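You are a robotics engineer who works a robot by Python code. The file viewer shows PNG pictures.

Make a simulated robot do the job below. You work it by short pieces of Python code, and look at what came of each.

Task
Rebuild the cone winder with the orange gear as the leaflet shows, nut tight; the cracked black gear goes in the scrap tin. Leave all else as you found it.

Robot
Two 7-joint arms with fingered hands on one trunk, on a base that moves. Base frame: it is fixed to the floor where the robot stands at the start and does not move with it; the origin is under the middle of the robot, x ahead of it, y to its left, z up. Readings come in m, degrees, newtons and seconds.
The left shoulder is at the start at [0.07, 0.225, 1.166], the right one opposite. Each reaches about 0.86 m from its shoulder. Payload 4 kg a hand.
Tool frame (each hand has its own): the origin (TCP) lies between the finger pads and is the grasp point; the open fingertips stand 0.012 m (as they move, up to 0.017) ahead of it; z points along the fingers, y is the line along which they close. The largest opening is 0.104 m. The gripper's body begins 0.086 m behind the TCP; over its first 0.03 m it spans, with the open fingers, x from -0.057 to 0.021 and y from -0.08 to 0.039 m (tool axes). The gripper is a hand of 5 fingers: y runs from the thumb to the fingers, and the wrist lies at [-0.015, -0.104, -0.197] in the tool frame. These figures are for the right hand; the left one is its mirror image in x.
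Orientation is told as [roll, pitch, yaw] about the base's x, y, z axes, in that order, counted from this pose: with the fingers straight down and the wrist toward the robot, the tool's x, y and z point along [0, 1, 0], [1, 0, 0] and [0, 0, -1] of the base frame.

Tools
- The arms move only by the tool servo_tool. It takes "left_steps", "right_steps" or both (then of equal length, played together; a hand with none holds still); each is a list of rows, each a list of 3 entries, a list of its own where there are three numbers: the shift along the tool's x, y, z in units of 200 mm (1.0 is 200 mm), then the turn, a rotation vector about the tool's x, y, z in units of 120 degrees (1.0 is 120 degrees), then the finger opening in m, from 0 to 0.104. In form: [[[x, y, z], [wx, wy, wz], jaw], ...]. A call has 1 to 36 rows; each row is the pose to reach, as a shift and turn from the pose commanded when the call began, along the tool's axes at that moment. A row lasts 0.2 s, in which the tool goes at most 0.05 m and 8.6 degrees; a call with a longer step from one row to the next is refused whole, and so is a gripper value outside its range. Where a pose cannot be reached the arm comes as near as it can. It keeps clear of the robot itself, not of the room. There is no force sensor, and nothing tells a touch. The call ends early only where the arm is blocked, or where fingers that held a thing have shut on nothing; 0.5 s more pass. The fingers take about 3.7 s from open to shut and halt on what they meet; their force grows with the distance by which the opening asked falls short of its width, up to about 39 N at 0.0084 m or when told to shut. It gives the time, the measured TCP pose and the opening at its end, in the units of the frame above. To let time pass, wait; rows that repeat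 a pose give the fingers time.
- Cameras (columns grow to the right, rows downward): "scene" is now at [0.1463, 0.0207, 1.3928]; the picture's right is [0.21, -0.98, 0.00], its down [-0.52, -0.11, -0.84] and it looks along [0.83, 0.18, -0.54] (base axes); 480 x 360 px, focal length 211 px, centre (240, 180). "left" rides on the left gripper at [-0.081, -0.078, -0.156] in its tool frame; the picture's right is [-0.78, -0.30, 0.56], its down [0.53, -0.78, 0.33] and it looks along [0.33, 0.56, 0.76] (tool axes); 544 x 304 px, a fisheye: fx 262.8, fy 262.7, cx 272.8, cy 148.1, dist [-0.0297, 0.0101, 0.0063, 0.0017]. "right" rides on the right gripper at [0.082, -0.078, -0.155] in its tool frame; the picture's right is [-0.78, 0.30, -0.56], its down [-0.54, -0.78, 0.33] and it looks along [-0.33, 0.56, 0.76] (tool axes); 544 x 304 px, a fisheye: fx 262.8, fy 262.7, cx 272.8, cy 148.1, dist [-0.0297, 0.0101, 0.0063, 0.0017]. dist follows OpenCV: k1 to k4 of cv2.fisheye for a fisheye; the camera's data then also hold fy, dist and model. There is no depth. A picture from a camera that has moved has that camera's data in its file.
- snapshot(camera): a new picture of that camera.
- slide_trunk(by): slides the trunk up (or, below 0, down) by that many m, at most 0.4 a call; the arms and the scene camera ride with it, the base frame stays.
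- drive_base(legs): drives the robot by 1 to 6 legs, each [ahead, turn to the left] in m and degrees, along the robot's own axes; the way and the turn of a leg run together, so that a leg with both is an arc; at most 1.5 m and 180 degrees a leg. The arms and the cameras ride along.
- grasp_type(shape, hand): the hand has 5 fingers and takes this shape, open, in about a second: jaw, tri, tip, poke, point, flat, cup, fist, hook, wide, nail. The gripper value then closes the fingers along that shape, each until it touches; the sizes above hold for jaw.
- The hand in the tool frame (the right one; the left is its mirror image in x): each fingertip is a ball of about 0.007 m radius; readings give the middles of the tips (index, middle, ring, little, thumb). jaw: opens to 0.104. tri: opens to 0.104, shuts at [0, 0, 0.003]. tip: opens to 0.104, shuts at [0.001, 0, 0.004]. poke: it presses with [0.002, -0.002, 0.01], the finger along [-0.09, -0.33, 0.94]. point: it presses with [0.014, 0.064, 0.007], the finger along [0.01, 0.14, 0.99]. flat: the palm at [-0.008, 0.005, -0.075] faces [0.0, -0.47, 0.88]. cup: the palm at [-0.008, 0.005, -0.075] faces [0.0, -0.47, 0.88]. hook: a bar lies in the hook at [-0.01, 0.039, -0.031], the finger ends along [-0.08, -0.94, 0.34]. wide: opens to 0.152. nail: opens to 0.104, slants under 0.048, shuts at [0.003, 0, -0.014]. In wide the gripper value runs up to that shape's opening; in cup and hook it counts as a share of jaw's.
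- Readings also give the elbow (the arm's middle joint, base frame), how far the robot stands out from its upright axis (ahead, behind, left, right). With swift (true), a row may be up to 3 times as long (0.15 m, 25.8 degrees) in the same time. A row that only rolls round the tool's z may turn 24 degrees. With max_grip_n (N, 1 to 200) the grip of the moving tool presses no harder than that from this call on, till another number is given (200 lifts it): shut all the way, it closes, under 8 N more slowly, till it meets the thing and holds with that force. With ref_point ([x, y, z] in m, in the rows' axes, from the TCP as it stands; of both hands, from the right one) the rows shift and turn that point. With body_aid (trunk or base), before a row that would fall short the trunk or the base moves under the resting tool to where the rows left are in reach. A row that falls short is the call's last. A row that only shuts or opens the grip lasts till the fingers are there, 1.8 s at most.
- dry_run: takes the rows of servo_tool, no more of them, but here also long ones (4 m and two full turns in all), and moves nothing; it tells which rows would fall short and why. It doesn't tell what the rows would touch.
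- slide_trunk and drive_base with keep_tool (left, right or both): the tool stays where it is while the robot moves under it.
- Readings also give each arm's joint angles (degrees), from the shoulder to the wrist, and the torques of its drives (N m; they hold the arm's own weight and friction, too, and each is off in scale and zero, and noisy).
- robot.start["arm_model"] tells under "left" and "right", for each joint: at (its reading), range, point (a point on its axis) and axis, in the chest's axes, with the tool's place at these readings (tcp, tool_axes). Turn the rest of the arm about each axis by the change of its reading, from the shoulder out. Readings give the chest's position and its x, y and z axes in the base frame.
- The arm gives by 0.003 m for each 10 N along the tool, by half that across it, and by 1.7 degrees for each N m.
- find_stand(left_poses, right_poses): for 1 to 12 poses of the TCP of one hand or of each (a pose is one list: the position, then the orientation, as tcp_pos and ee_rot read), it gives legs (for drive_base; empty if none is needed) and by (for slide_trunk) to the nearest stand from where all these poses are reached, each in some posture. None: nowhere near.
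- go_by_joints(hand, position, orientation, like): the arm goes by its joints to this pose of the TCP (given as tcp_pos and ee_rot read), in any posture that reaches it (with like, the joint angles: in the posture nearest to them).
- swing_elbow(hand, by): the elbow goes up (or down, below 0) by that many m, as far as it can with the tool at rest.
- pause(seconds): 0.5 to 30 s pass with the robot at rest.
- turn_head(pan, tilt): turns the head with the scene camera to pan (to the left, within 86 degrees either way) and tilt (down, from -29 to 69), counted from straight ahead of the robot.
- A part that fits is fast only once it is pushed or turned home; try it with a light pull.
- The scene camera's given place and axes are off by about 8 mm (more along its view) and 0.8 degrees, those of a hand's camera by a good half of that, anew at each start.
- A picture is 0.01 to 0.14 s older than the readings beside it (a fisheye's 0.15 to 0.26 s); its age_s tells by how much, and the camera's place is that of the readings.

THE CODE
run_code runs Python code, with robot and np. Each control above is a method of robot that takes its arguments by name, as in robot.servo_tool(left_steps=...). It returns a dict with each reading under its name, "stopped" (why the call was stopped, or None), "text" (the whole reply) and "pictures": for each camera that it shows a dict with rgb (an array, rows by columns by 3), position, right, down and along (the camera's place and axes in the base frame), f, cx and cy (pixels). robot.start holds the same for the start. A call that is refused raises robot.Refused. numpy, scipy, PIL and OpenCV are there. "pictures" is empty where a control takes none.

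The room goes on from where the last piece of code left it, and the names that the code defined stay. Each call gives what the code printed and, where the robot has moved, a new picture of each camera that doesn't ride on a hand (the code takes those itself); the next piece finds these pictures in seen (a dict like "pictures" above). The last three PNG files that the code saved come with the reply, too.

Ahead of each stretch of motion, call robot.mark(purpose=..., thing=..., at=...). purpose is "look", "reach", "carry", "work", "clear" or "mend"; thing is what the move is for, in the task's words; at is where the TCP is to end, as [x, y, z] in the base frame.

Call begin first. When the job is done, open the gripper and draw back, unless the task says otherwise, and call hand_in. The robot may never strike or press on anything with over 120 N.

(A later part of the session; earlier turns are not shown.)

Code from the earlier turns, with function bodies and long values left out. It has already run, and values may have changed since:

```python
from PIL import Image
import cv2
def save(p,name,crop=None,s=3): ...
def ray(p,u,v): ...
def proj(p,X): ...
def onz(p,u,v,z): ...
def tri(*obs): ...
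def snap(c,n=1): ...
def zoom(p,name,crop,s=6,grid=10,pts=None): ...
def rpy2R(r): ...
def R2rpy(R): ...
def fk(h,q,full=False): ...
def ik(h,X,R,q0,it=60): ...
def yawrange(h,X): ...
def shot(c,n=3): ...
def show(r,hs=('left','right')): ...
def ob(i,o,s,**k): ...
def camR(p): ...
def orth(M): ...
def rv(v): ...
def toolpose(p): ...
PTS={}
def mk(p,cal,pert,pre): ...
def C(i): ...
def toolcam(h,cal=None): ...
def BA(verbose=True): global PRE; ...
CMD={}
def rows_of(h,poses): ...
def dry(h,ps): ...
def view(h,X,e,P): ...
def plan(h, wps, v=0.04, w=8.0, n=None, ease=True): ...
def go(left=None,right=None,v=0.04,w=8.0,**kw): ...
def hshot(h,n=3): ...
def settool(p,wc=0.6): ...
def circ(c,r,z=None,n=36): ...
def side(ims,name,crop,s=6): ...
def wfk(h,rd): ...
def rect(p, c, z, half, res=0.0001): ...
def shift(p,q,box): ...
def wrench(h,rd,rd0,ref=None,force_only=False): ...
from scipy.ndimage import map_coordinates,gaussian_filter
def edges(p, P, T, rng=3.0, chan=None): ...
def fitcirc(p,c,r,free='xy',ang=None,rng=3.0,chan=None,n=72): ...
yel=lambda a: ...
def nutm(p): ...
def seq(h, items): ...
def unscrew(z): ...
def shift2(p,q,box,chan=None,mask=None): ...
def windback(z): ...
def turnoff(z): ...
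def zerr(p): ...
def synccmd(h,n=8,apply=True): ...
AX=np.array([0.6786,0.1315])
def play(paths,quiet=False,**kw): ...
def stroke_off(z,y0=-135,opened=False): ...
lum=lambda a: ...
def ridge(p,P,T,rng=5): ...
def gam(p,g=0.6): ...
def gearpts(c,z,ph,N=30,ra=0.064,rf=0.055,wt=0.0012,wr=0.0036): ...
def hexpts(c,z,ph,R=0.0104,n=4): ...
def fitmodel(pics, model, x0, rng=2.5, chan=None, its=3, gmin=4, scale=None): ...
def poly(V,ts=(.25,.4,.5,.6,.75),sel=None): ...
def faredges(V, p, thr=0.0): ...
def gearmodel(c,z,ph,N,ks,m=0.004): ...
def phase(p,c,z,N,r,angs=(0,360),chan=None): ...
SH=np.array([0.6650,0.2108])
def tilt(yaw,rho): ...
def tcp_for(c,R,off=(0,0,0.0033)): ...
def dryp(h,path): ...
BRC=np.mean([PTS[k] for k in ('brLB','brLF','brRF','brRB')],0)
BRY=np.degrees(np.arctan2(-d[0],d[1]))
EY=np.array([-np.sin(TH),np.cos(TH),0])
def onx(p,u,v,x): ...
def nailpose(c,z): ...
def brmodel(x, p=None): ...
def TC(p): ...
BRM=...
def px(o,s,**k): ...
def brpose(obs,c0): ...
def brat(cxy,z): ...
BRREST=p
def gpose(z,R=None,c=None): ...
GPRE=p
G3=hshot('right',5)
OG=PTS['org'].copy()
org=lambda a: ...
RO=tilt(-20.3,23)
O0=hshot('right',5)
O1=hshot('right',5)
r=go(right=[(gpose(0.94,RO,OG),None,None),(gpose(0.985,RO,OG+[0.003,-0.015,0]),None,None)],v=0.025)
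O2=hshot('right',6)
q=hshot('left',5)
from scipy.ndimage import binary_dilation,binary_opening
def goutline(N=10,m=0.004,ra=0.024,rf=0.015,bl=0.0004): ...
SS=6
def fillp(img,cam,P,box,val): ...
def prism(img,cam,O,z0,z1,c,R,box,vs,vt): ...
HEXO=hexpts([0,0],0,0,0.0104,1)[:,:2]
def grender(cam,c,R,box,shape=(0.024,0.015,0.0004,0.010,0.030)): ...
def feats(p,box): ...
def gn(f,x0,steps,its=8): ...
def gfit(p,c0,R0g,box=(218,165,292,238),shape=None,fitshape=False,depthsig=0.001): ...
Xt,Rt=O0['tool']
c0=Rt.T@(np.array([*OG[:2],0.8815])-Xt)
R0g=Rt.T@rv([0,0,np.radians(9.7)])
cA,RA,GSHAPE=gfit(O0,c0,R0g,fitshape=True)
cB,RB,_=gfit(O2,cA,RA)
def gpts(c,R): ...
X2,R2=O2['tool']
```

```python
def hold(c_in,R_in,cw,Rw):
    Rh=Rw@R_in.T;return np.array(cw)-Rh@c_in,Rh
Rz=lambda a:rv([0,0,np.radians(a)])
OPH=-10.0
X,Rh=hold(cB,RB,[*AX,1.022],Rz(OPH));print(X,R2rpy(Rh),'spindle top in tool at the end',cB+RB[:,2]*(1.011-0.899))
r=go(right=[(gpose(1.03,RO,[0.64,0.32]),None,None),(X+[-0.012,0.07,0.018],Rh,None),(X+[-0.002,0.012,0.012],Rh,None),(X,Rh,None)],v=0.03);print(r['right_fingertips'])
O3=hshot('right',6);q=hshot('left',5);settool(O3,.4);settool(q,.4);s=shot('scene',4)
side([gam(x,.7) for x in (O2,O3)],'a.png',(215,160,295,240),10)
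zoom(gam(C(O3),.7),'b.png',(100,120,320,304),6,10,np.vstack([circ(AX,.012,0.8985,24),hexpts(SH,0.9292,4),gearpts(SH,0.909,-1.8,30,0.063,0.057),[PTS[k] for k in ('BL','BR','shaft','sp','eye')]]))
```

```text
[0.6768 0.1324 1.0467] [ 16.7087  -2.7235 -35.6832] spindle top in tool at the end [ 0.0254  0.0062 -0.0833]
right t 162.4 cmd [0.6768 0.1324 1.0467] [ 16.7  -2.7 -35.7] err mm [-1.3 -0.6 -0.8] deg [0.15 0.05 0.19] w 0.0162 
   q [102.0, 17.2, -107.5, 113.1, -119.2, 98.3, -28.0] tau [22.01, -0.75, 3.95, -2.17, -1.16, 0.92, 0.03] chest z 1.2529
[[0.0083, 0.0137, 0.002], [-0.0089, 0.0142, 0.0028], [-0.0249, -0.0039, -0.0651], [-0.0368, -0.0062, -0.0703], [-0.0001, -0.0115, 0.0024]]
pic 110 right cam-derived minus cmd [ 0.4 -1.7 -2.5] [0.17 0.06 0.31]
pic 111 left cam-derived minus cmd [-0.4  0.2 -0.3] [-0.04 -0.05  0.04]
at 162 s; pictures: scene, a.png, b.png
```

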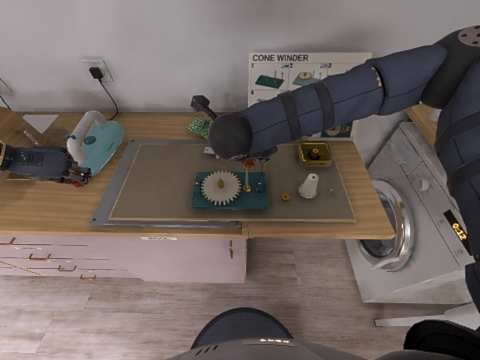

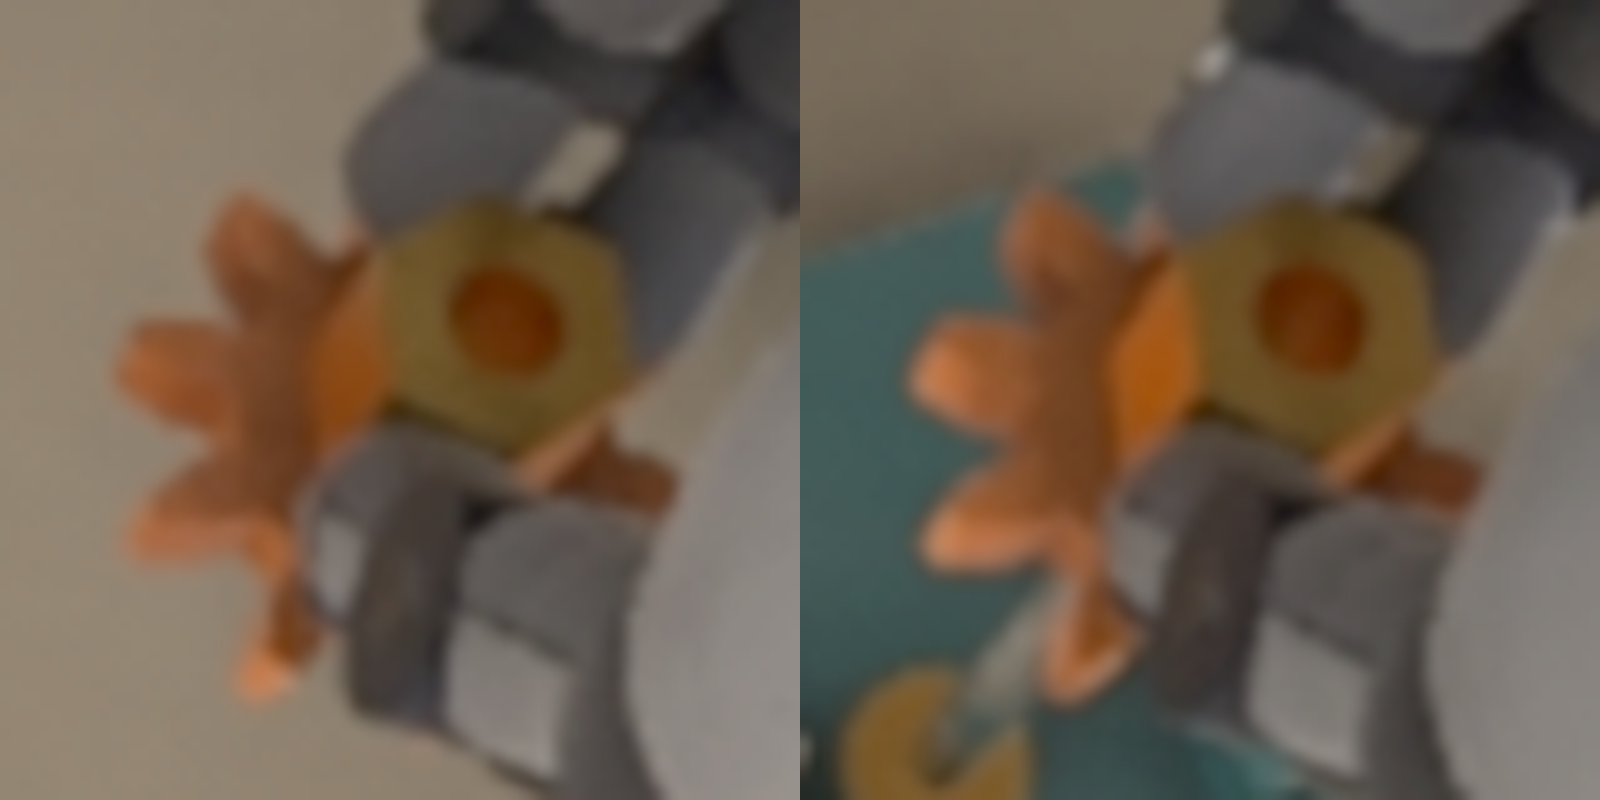

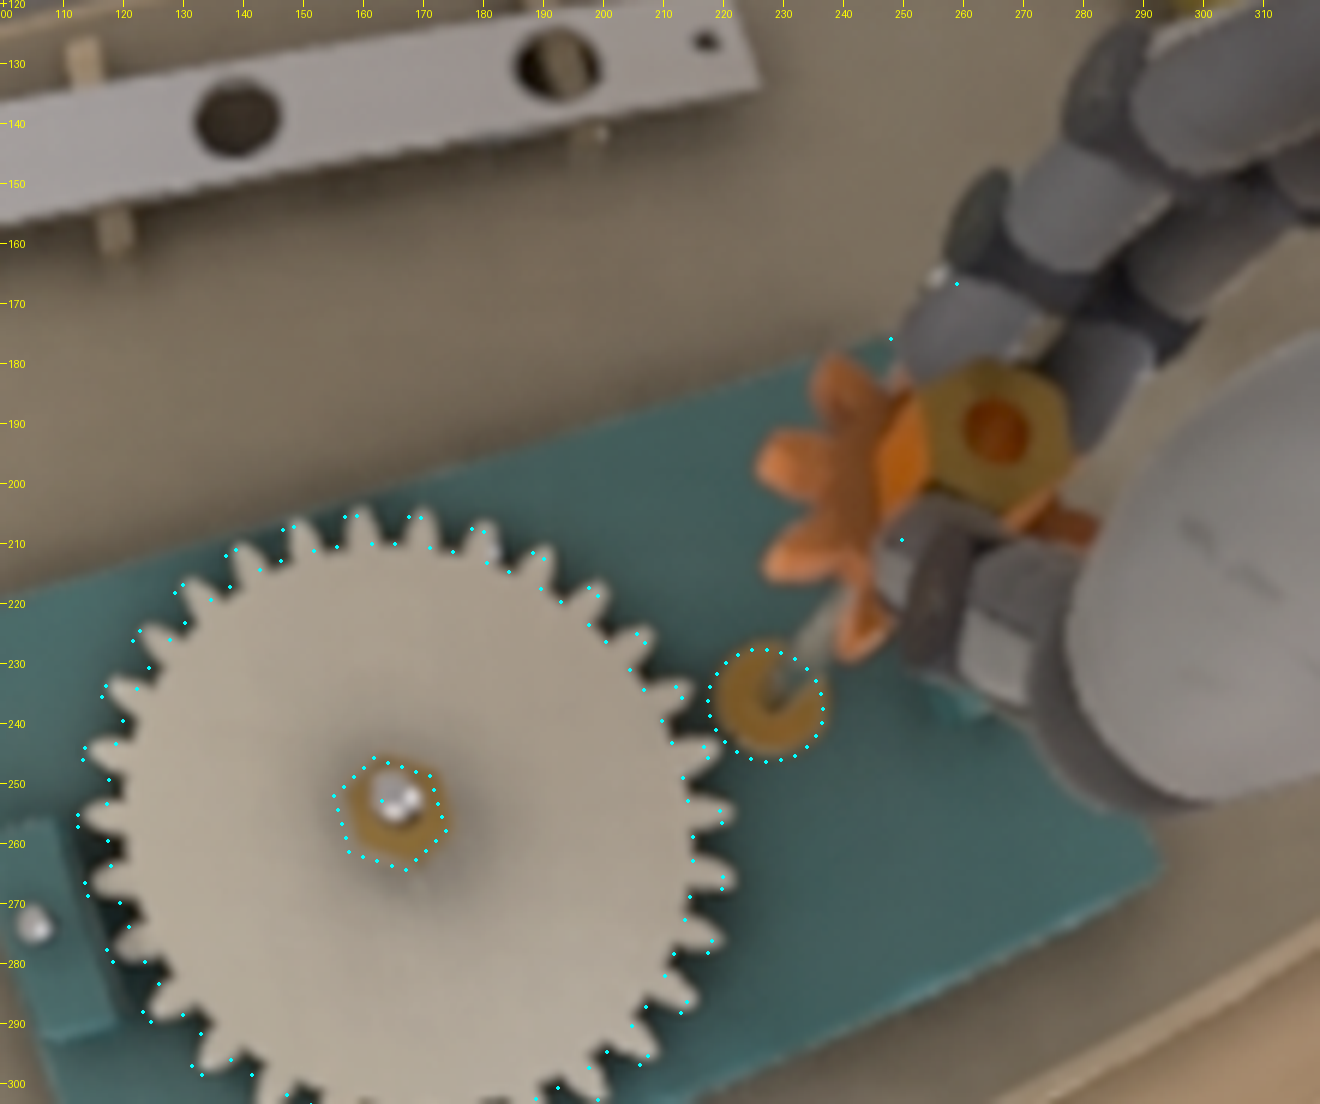

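```python
def feats(p,box):
    a=p['rgb'][box[1]:box[3],box[0]:box[2]].astype(float);s=a.sum(2)+20
    return np.stack([np.maximum((a[...,0]-a[...,1])/s,0.05),np.maximum((a[...,1]-a[...,2])/s,0.06)],-1)
def gfit(p,c0,R0g,box=(218,165,292,238),excl=None,depthsig=0.0005):
    cam=toolcam('right');F=feats(p,box)
    a=O2['rgb'][box[1]:box[3],box[0]:box[2]].astype(float);m=~binary_dilation(binary_opening((a[...,0]-a[...,2])/(a.sum(2)+20)<0.075),iterations=2)
    if excl: m[excl[1]-box[1]:,:excl[0]-box[0]]=False
    mid0=c0+R0g[:,2]*0.021
    def pose(x):
        R=R0g@rv(x[3:6]);return mid0+R0g@x[:3]-R[:,2]*0.021,R
    def f(x):
        c,R=pose(x);L=grender(cam,c,R,box,GSHAPE)[m]
        col=np.linalg.lstsq(L,F[m],rcond=None)[0];return np.r_[(L@col-F[m]).ravel()/0.04,x[2]/depthsig*4]
    x,r=gn(f,np.zeros(6),[.0003]*3+[.02]*3)
    print('shift mm',(x[:3]*1e3).round(2),'turn',np.degrees(x[3:6]).round(1),'rms',r.std().round(2));return pose(x)
cB2,RB2=gfit(O2,cA,RA);cC,RC3=gfit(O3,cA,RA,excl=(238,222))
def locate(p,ks,ph=-1.8,washer=None,zsig=0.001):
    # shift of the hand (and phase of the big gear) that fits the big gear's teeth
    def model(x,q):
        P,T=gearmodel(SH,0.9092,x[2],30,ks)
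        if washer is not None:
            a=np.radians(washer);P=np.vstack([P,np.c_[AX[0]+x[3]*np.cos(a),AX[1]+x[3]*np.sin(a),0*a+0.8985]]);T=np.vstack([T,np.c_[-np.sin(a),np.cos(a),0*a]])
        return P-[x[0],x[1],0],T
    x,e,n=fitmodel([C(p)],model,[0,0,ph]+([0.012] if washer is not None else []),rng=2.0)
    X=p['tool'][0]+[x[0],x[1],0];print('hand minus aim, mm',((X-p['cmd'][0])*1e3).round(2),'gear phase',x[2].round(2),'res',e,n);return X,x[2]
for p_,ks in ((G3,range(-10,7)),(GPRE,range(-5,7))): locate(p_,ks)
Xh,ph=locate(O3,range(-13,12),washer=np.arange(30,300,6))
Rh=O3['tool'][1];print('bore bottom',Xh+Rh@cC,'axis',(Rh@RC3)[:,2],'phase',np.degrees(np.arctan2(*(Rh@RC3)[1::-1,0])))
side([s],'a.png',(220,140,280,205),14)
```

```text
shift mm [-0.61 -0.81 -0.28] turn [ 6.7 -0.4 -4. ] rms 0.86
shift mm [-0.42 -1.25 -0.43] turn [ 6.5 -0.4 -3.1] rms 0.96
hand minus aim, mm [ 0.79 -0.56 -0.55] gear phase -1.78 res 0.1 102
hand minus aim, mm [ 0.51  0.01 -0.4 ] gear phase -2.17 res 0.09 72
hand minus aim, mm [-1.04  1.18 -0.97] gear phase -1.88 res 0.1 193
bore bottom [0.6773 0.1325 1.0219] axis [0.0024 0.0039 1.    ] phase -9.186422815670635
at 162 s; pictures: a.png
```

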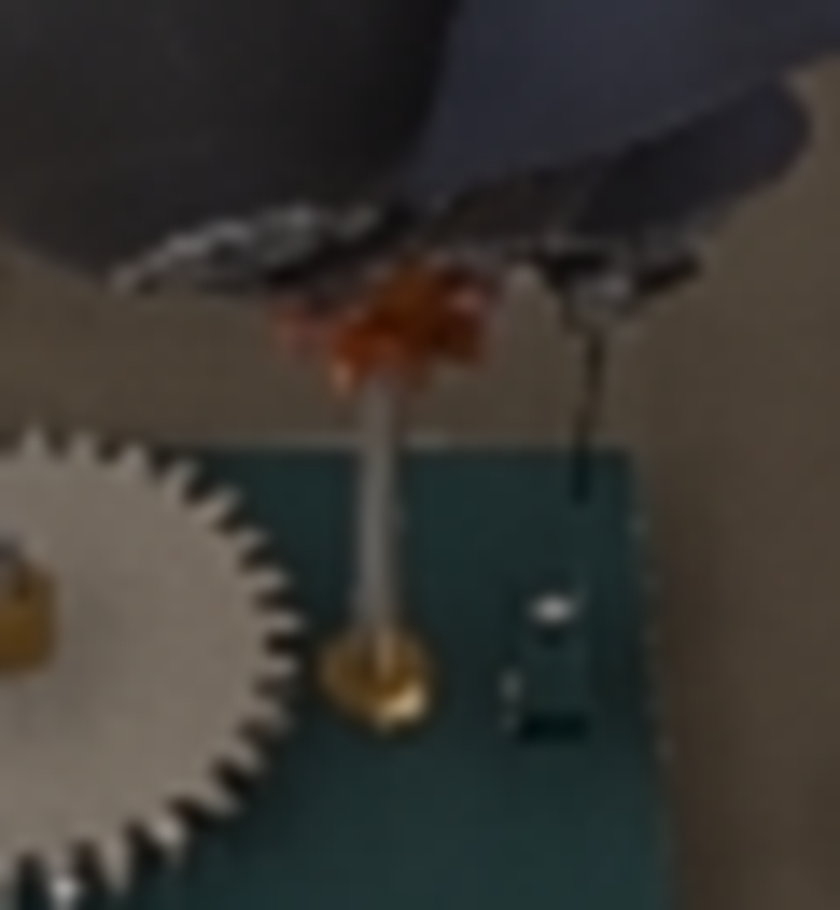

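```python
XO=CMD['right'][0]+[0.0006,-0.0006,0];ZOFF=XO[2]-1.0225
def oz(z): return np.array([XO[0],XO[1],z+ZOFF])
robot.mark(purpose='carry',thing='orange gear',at=oz(0.899).tolist())
r=go(right=[(oz(1.003),None,None)],v=0.005)
O4=hshot('right',5);settool(O4,.4);print(zerr(O4),shift2(O3,O4,(254,180,278,202)),shift2(O3,O4,(222,175,246,220)))
locate(O4,range(-13,11),washer=np.arange(60,270,6))
side([gam(x,.7) for x in (O3,O4)],'a.png',(205,160,295,250),8)
```

```text
right t 163.9 cmd [0.6774 0.1318 1.0272] [ 16.7  -2.7 -35.7] err mm [-0.7 -1.1 -0.5] deg [0.2  0.13 0.09] w 0.0162 
   q [100.2, 16.8, -109.0, 112.5, -121.2, 97.4, -27.0] tau [22.8, -0.95, 3.9, -1.66, -1.24, 0.89, 0.03] chest z 1.2529
pic 113 right cam-derived minus cmd [-0.8 -2.7 -0.7] [0.11 0.16 0.16]
-0.00033637166202393765 [0.13 0.13 0.97] [-0.03 -0.07  0.98]
hand minus aim, mm [-0.14 -0.35 -0.35] gear phase -1.85 res 0.1 177
at 164 s; pictures: scene, a.png
```

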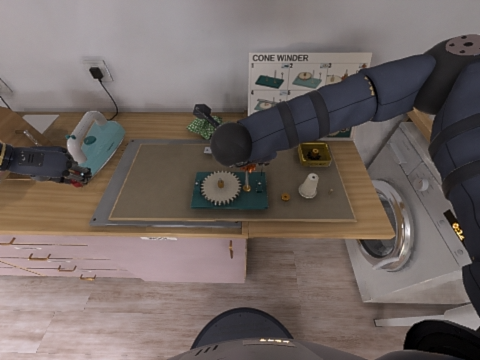

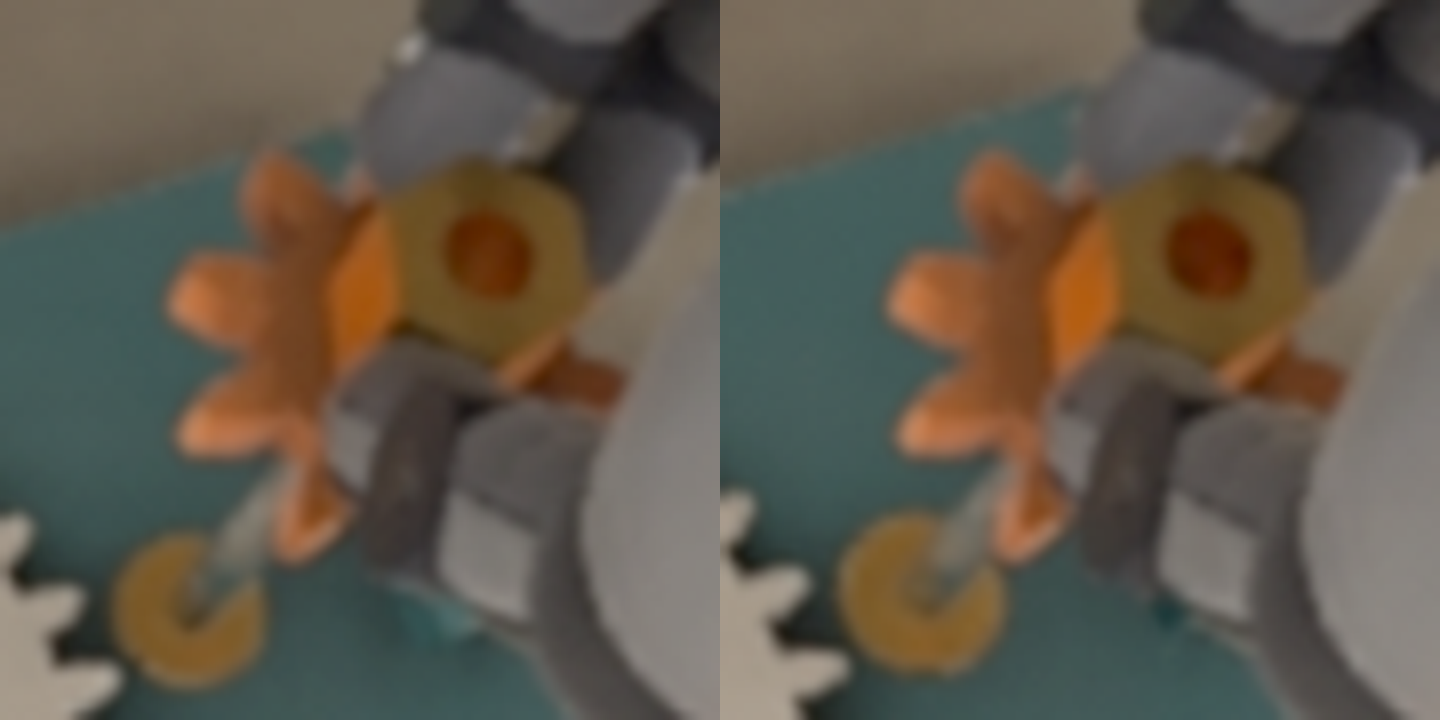

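```python
r=go(right=[(oz(0.994),None,None)],v=0.004)
p=hshot('right',3);d1=shift2(O3,p,(254,180,278,202));d2=shift2(O3,p,(222,175,246,220));print(zerr(p),d1,d2)
if zerr(p)<0.0015 and np.hypot(*d1[:2])<1.5 and np.hypot(*d2[:2])<1.5:
    r=go(right=[(oz(0.93),None,None)],v=0.010)
O5=hshot('right',5);settool(O5,.4);print(zerr(O5),shift2(O3,O5,(222,175,246,220)))
locate(O5,range(-8,8),washer=None);s=shot('scene',4);q=hshot('left',4)
side([gam(x,.7) for x in (p,O5)],'a.png',(205,120,325,250),6);side([s],'b.png',(200,140,290,220),10)
```

```text
right t 164.9 cmd [0.6774 0.1318 1.0182] [ 16.7  -2.7 -35.7] err mm [0.3 0.3 0.1] deg [ 0.17 -0.09  0.19] w 0.0153 
   q [99.3, 16.5, -109.8, 112.0, -122.2, 96.9, -26.6] tau [22.09, -1.1, 3.82, -1.86, -1.41, 0.62, 0.06] chest z 1.2529
pic 114 right cam-derived minus cmd [ 1.  -0.9  0.2] [0.2  0.07 0.1 ]
-5.104534003486094e-06 [0.59 0.27 0.88] [0.08 0.4  0.94]
right t 166.9 cmd [0.6774 0.1318 0.9542] [ 16.7  -2.7 -35.7] err mm [-0.5  1.2 -1.4] deg [ 0.17 -0.09  0.19] w 0.0151 
   q [92.6, 14.5, -115.1, 108.6, -129.2, 93.5, -23.0] tau [22.53, -1.21, 3.62, -1.44, -1.44, 0.71, 0.09] chest z 1.2529
pic 115 right cam-derived minus cmd [ 0.4  0.9 -2.3] [ 0.2   0.07 -0.02]
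-0.0015090042353559374 [ 0.8  -0.58  0.6 ]
hand minus aim, mm [ 0.88  0.54 -1.11] gear phase -1.8 res 0.2 96
pic 117 left cam-derived minus cmd [-0.9  0.1 -0.2] [-0.02 -0.06  0.04]
at 167 s; pictures: scene, a.png, b.png
```

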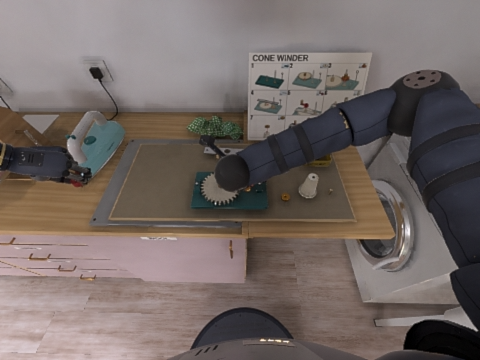

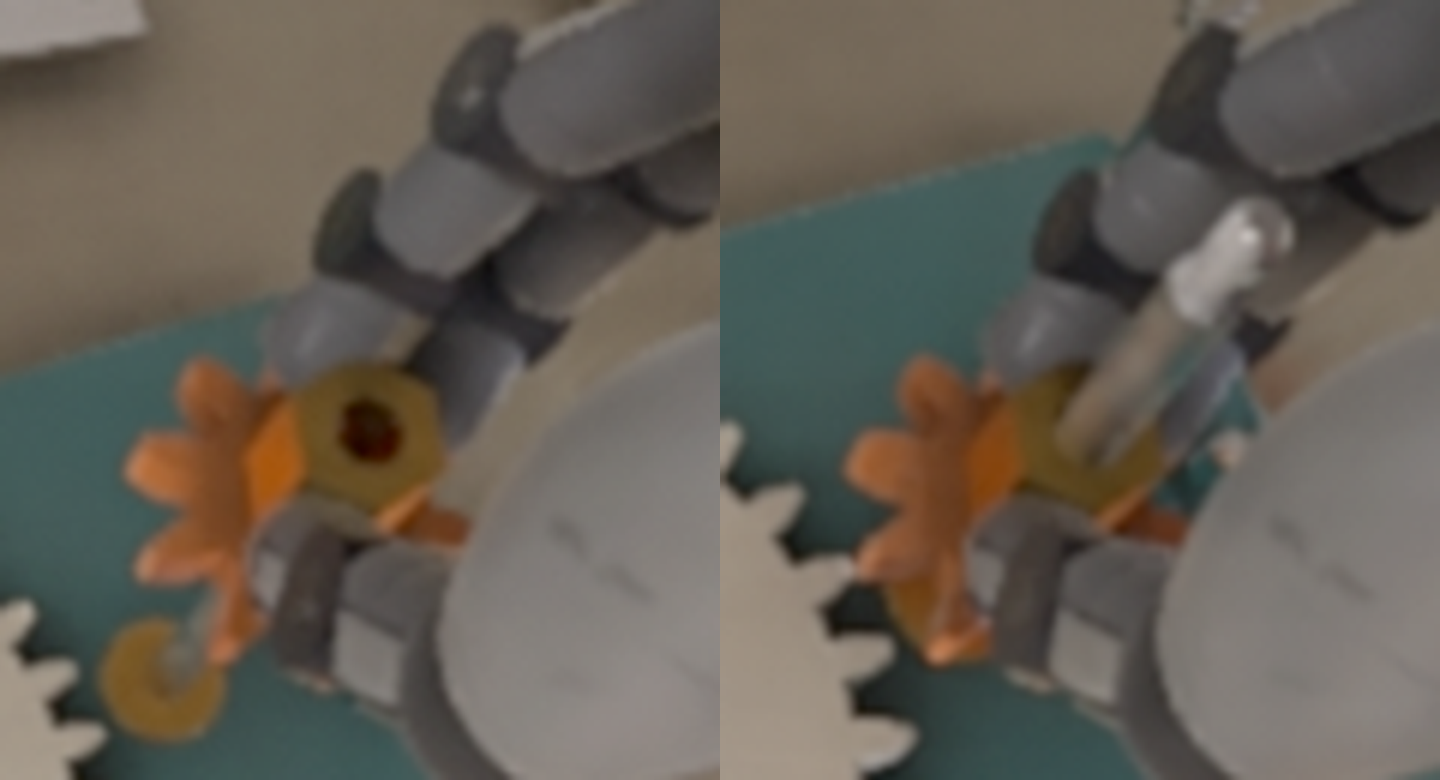

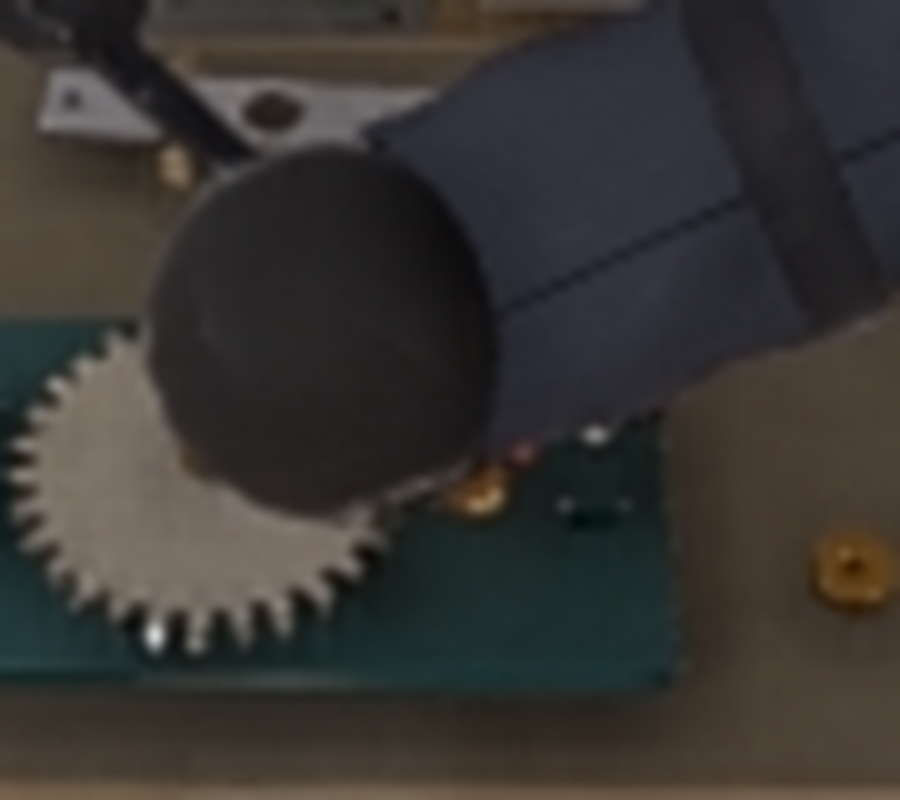

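```python
r=go(right=[(oz(0.9045),None,None)],v=0.006)
O6=hshot('right',4);settool(O6,.4);d2=shift2(O5,O6,(226,172,250,200));print(zerr(O6),d2)
if zerr(O6)<0.0008 and np.hypot(*d2[:2])<1.2:
    r=go(right=[(oz(0.8985),None,None)],v=0.003)
O7=hshot('right',4);settool(O7,.4);print(zerr(O7),shift2(O5,O7,(226,172,250,200)))
side([gam(x,.7) for x in (O6,O7)],'a.png',(195,110,335,260),5)
```

```text
right t 168.4 cmd [0.6774 0.1318 0.9287] [ 16.7  -2.7 -35.7] err mm [ 0.2 -0.4  0.6] deg [ 0.17 -0.09  0.19] w 0.0151 
   q [90.1, 13.7, -116.9, 107.0, -131.6, 92.3, -21.7] tau [22.15, -1.6, 3.7, -0.95, -1.28, 0.61, 0.08] chest z 1.2529
pic 118 right cam-derived minus cmd [-0.  -0.2 -0.1] [0.09 0.01 0.16]
6.83763750366495e-05 [ 0.66 -0.79  0.67]
right t 169.1 cmd [0.6774 0.1318 0.9227] [ 16.7  -2.7 -35.7] err mm [-0.6  0.2  0.8] deg [ 0.17 -0.09  0.19] w 0.0151 
   q [89.5, 13.5, -117.3, 106.4, -132.1, 91.9, -21.5] tau [21.85, -1.72, 3.41, -0.83, -1.18, 0.57, 0.08] chest z 1.253
pic 119 right cam-derived minus cmd [ 0.1 -0.4  1.6] [0.1  0.03 0.02]
0.00044077846627810224 [ 0.86 -1.03  0.47]
at 169 s; pictures: scene, a.png
```

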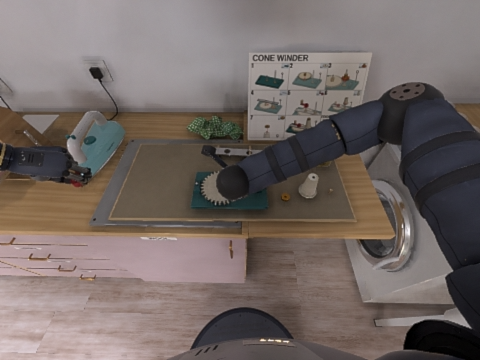

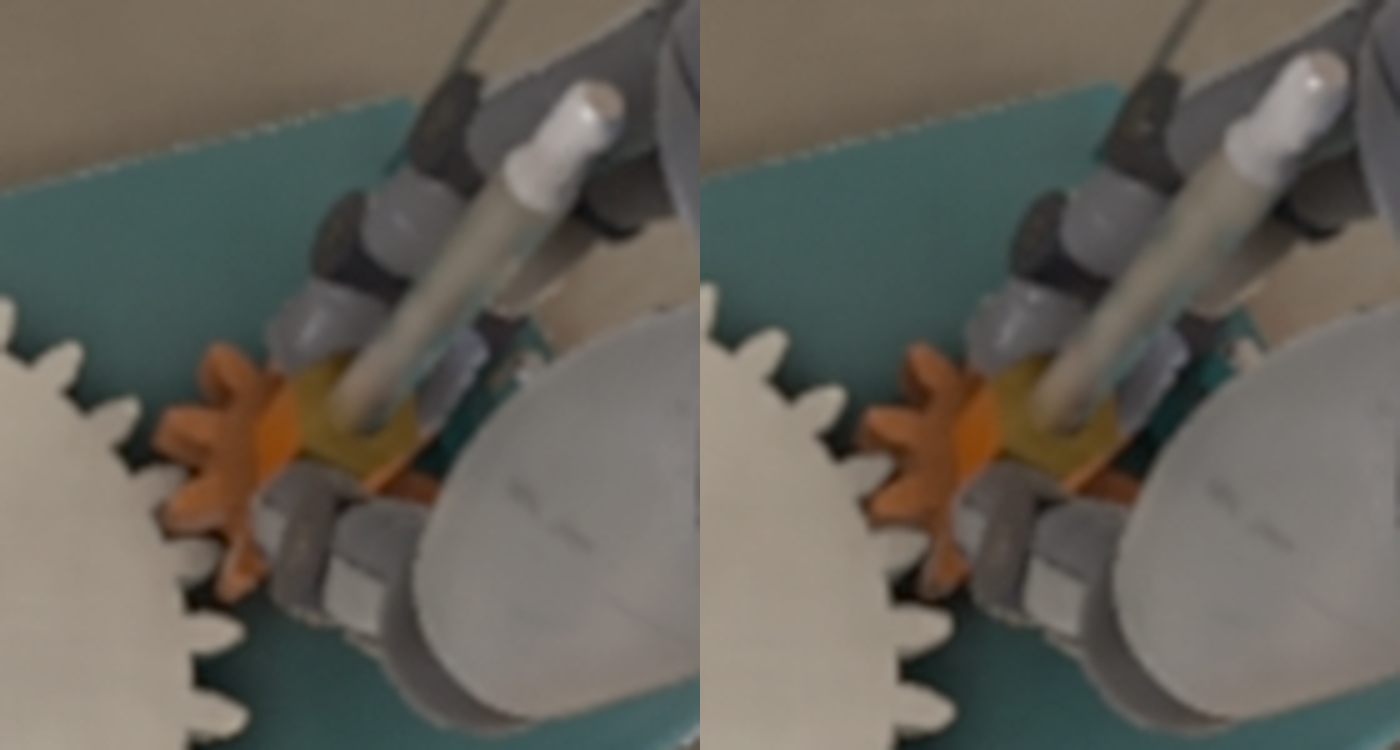

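```python
robot.mark(purpose='clear',thing='orange gear',at=oz(1.02).tolist())
r=go(right=[(None,None,0.030)],quiet=True)
O8=hshot('right',5);settool(O8,.4)
r=go(right=[(oz(1.02),None,0.034)],v=0.022)
O9=hshot('right',5);settool(O9,.4);s=shot('scene',4)
side([gam(x,.7) for x in (O8,O9)],'a.png',(185,140,315,270),6);side([s],'b.png',(170,130,300,225),8)
cb,Rb=brpose([(C(BRREST),px((60,120),5,LB=(252,207),LF=(241,329),RB=(1021,251),RF=(1033,362),hL=(282,270),HL=(563,288),HR=(861,300),hR=(993,304))),(C(92),px((0,0),2,LB=(299,184),LF=(244,261),hL=(296,237),HL=(489,365))),(C(94),px((0,0),2,LB=(107,384),LF=(123,425),RB=(377,206),RF=(404,232),HL=(220,327),HR=(328,259)))],[0.837,0.205,0.897])
zoom(C(92),'c.png',(110,80,370,280),5,10,cb+np.array(list(BRM.values()))@Rb.T)
```

```text
pic 120 right cam-derived minus cmd [-0.7  0.6 -0.1] [0.14 0.11 0.12]
right t 172.4 cmd [0.6774 0.1318 1.0442] [ 16.7  -2.7 -35.7] err mm [-0.7 -0.2  0.8] deg [0.15 0.05 0.09] w 0.0333 
   q [101.7, 17.4, -107.4, 112.8, -119.5, 98.2, -28.4] tau [22.24, -1.0, 3.72, -2.13, -1.24, 0.82, 0.0] chest z 1.2529
pic 121 right cam-derived minus cmd [ 1.5 -1.5  1.3] [0.15 0.13 0.09]
centre [0.8356 0.206  0.8939] turn about x(pitch along), y(roll), z [ 0.3 -0.4 -4.4] rms 0.58
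at 172 s; pictures: scene, a.png, b.png, c.png
```

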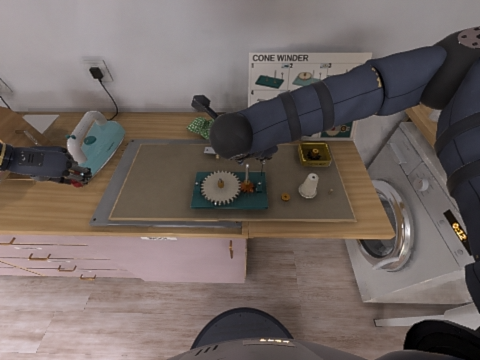

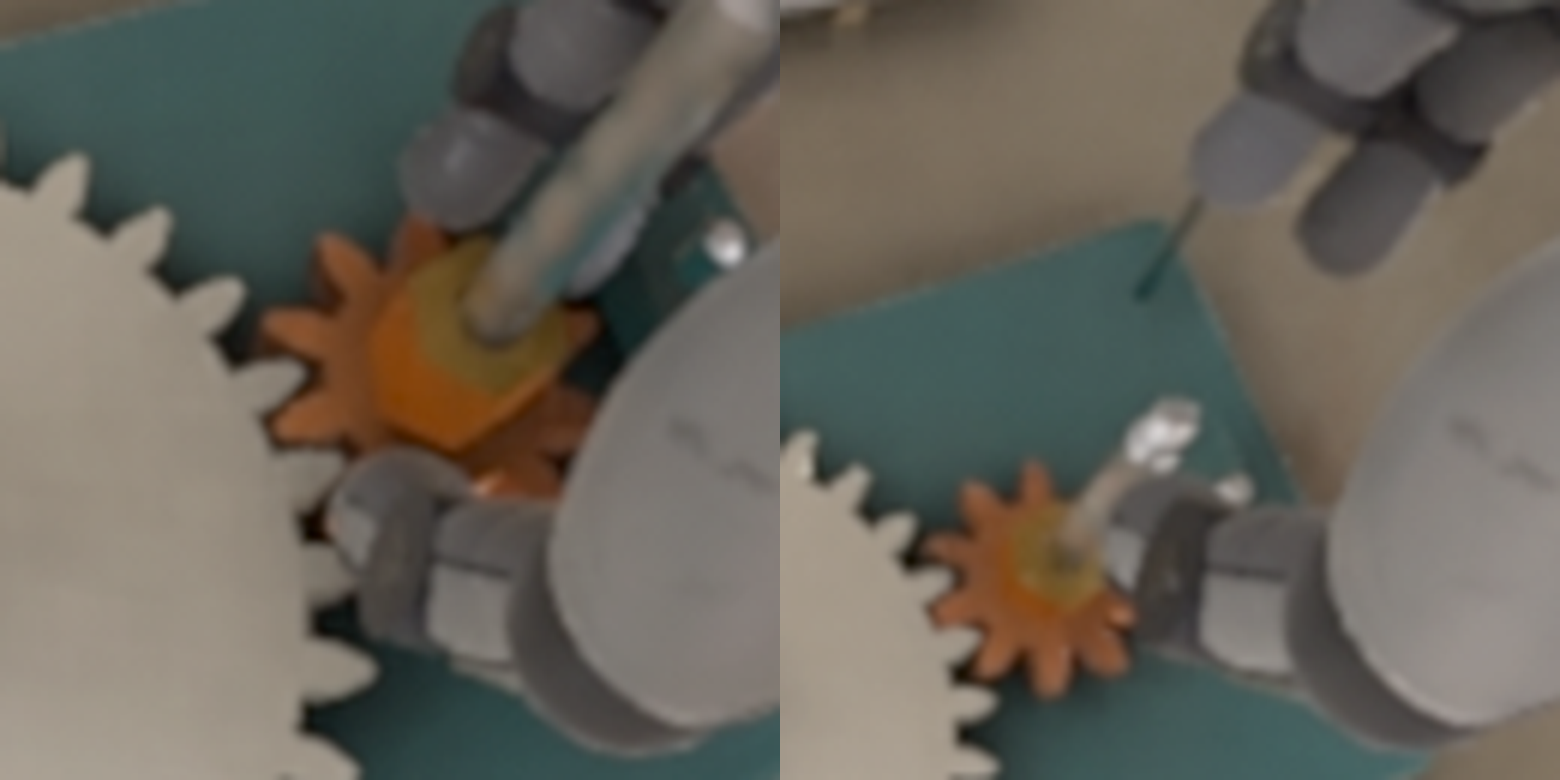

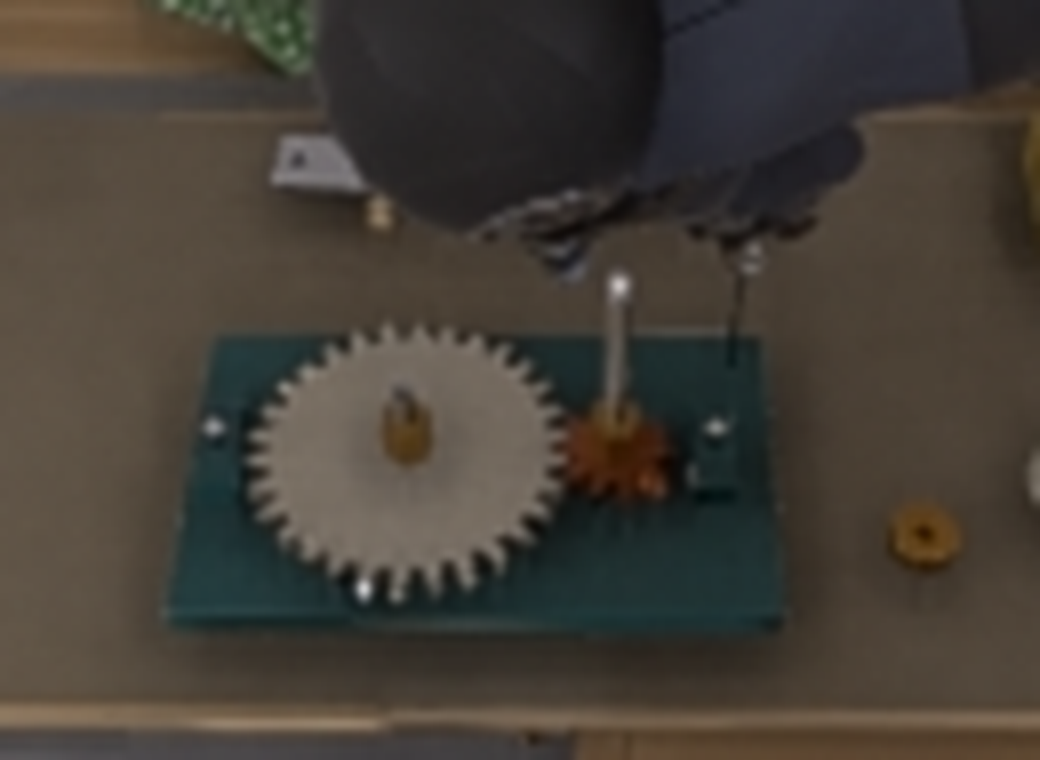

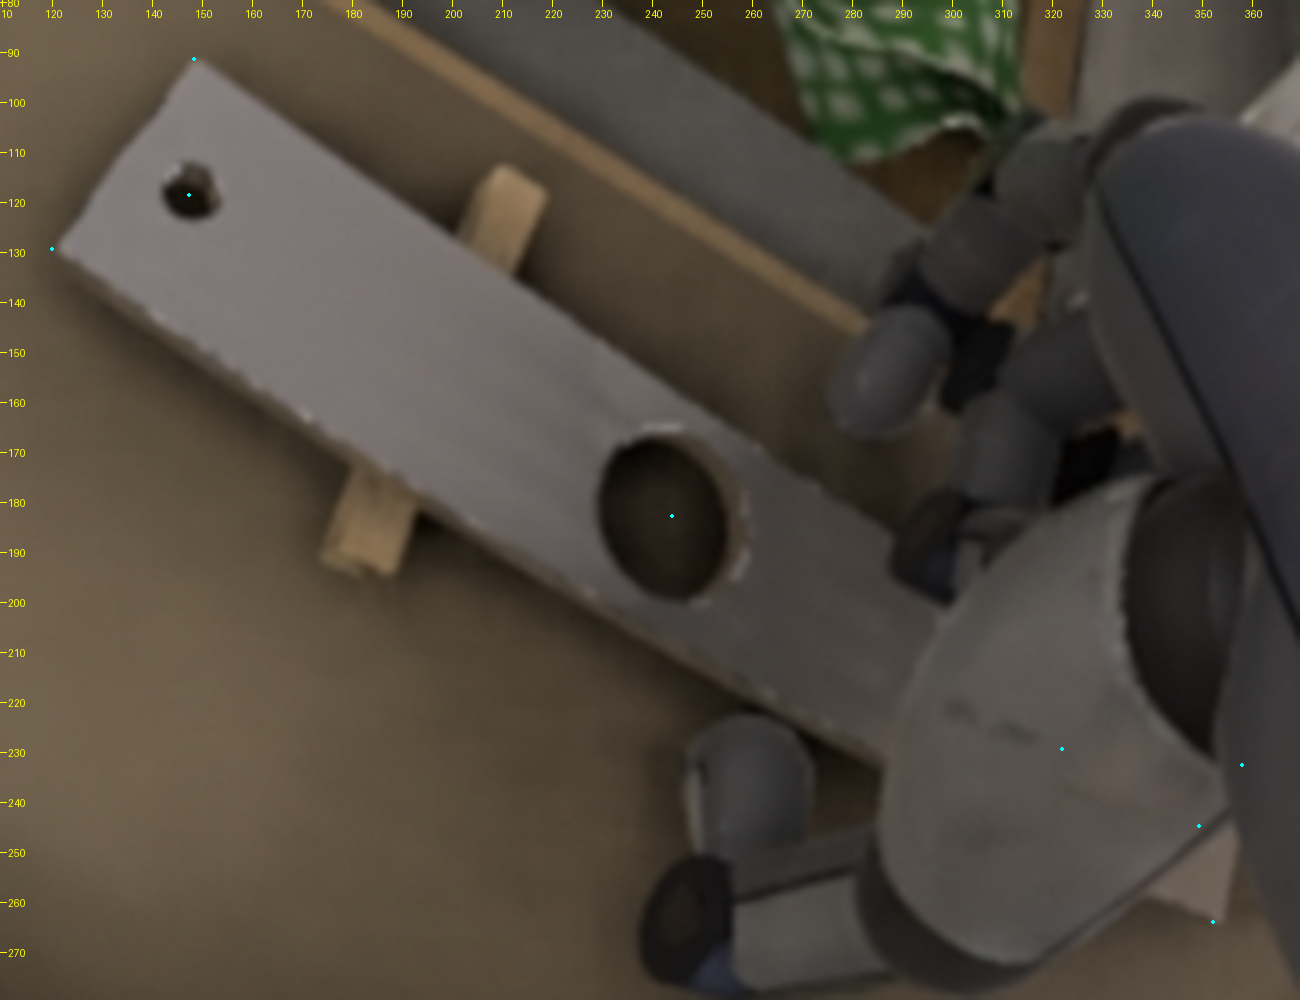

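```python
BY2=BRY-4.4;ey2=Rz(BY2)[:,1];G2P=cb+0.010*ey2
robot.mark(purpose='reach',thing='bridge',at=[*G2P[:2],0.895])
r=go(right=[([0.70,0.14,1.055],tilt(-30,14),0.046),([0.78,0.19,1.03],tilt(-8,4),None),([*G2P[:2],0.97],BY2,None),([*G2P[:2],0.925],BY2,None)],v=0.03,w=7)
p=hshot('right',5);settool(p,.4)
def brm(c,R,s0=(0.0,-0.01),hw=0.016,hole=True):
    P=[];T=[]
    for s in np.arange(s0[0],0.104,0.003): P.append([hw,s,0]);T.append([0,1,0])
    for s in np.arange(-0.013,0.0135,0.0015): P.append([s,0.1075,0]);T.append([1,0,0])
    if hole:
        for a in np.radians(np.arange(70,200,8)): P.append([0.0112*np.cos(a),0.022+0.0112*np.sin(a),0]);T.append([-np.sin(a),np.cos(a),0])
    return c+np.array(P)@R.T,np.array(T,float)@R.T
x,e,n=fitmodel([C(p)],lambda x,p:brm(np.array([x[0],x[1],0.8948]),Rz(x[2])),[cb[0],cb[1],BY2]);print(x,e,n)
zoom(C(p),'a.png',(100,90,360,290),5,10,np.vstack([brm(np.array([x[0],x[1],0.8948]),Rz(x[2]))[0],np.array([x[0],x[1],0.8948])+np.array(list(BRM.values()))@Rz(x[2]).T]))
```

```text
right t 174.9 cmd [0.8347 0.2159 0.925 ] [0.  0.  5.2] err mm [ 0.5 -0.2 -0.9] deg [-0.13  0.29  0.16] w 0.0436 
   q [87.2, 4.0, -112.5, 59.2, -119.8, 57.9, -98.0] tau [28.45, -1.05, 3.02, -2.23, -1.27, 0.06, 0.09] chest z 1.2529
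pic 123 right cam-derived minus cmd [ 2.2  0.7 -0. ] [-0.14  0.29  0.05]
[0.8354 0.2067 5.0006] 0.2 70
at 175 s; pictures: scene, a.png
```

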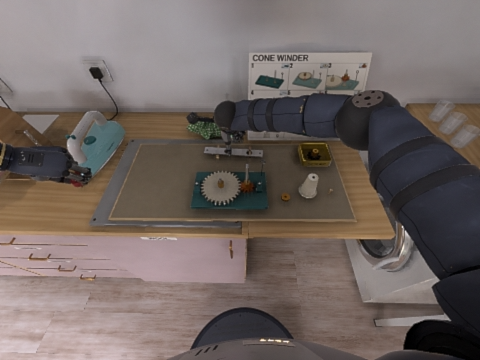

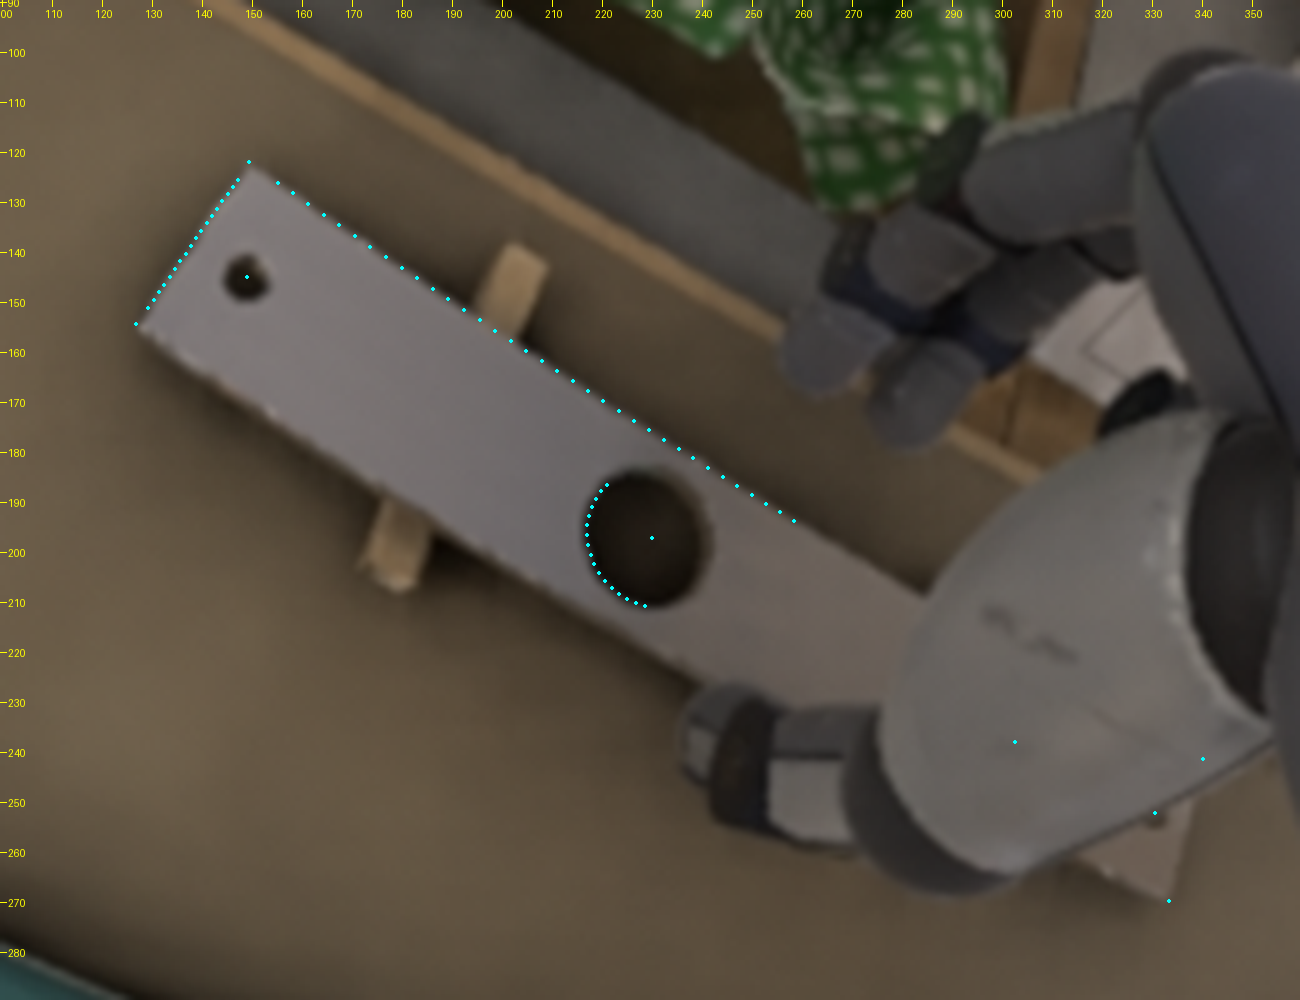

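```python
BY2=5.1;G2P=np.array([x[0],x[1],0])+0.010*ey2
r=go(right=[([*G2P[:2],0.8947],BY2,0.041)],v=0.012)
B0=hshot('right',4);settool(B0,.4)
r=go(right=[(None,None,0.016)],max_grip_n=18);print(r['right_fingertips'])
B1=hshot('right',4)
robot.mark(purpose='carry',thing='bridge',at=[*(BRC+0.01*EY)[:2],0.921])
r=go(right=[([*G2P[:2],0.91],None,None),([*G2P[:2],0.935],None,None)],v=0.012);print(r['right_fingertips'])
B2=hshot('right',4);settool(B2,.4);s=shot('scene',3);q=hshot('left',4)
for x_ in (B1,B2): print({k:shift2(B0,x_,b_) for k,b_ in dict(hL=(146,116,174,144),HL=(228,168,262,210),RF=(330,262,368,284)).items()})
a_=[np.array(Image.fromarray(gam(x_,.8)['rgb']).crop((120,90,380,290)).resize((780,600),Image.LANCZOS)) for x_ in (B0,B2)]
Image.fromarray(np.hstack(a_)).save('a.png');side([q],'b.png',(160,0,290,110),7)
```

```text
right t 176.2 cmd [0.8345 0.2166 0.8947] [0.  0.  5.1] err mm [ 0.5  1.5 -0.8] deg [-0.13  0.29  0.3 ] w 0.0415 
   q [84.0, 2.4, -113.7, 55.8, -121.5, 55.5, -97.2] tau [27.26, -0.9, 2.72, -2.54, -1.21, -0.04, 0.03] chest z 1.2529
pic 124 right cam-derived minus cmd [1.2 1.4 0.3] [-0.07  0.22  0.09]
right t 177.5 cmd [0.8345 0.2166 0.8947] [0.  0.  5.1] err mm [ 0.8  1.2 -1.2] deg [-0.13  0.29  0.2 ] w 0.0258 
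   q [84.0, 2.4, -113.7, 55.8, -121.6, 55.5, -97.1] tau [28.73, -1.38, 3.07, -2.48, -1.2, 0.01, 0.04] chest z 1.2529
[[0.0097, 0.0217, 0.0046], [-0.0092, 0.0214, 0.0032], [-0.0249, -0.0073, -0.0608], [-0.0354, -0.0069, -0.067], [0.0001, -0.0215, 0.002]]
pic 125 right cam-derived minus cmd [ 1.5  1.1 -0.2] [-0.1   0.19  0.07]
right t 178.9 cmd [0.8345 0.2166 0.935 ] [0.  0.  5.1] err mm [-0.6  1.2  0.3] deg [-0.13  0.29  0.3 ] w 0.0258 
   q [88.2, 4.1, -112.1, 59.9, -119.3, 58.8, -98.2] tau [29.71, -0.52, 3.57, -2.6, -1.37, 0.08, 0.07] chest z 1.2529
[[0.0097, 0.0217, 0.0046], [-0.0092, 0.0214, 0.0032], [-0.0258, -0.0048, -0.0647], [-0.0368, -0.0052, -0.0712], [0.0001, -0.0215, 0.002]]
pic 126 right cam-derived minus cmd [0.2 0.7 0.1] [-0.15  0.14  0.02]
pic 128 left cam-derived minus cmd [-0.5  0.3 -0.4] [-0.04 -0.05  0.05]
{'hL': array([ 0.69, -3.42,  0.96]), 'HL': array([ 0.16, -1.78,  0.98]), 'RF': array([-0.17, -0.1 ,  0.98])}
{'hL': array([ 1.67, -5.02,  0.92]), 'HL': array([ 0.18, -1.92,  0.92]), 'RF': array([-3.2 ,  0.23,  0.83])}
at 179 s; pictures: scene, a.png, b.png
```

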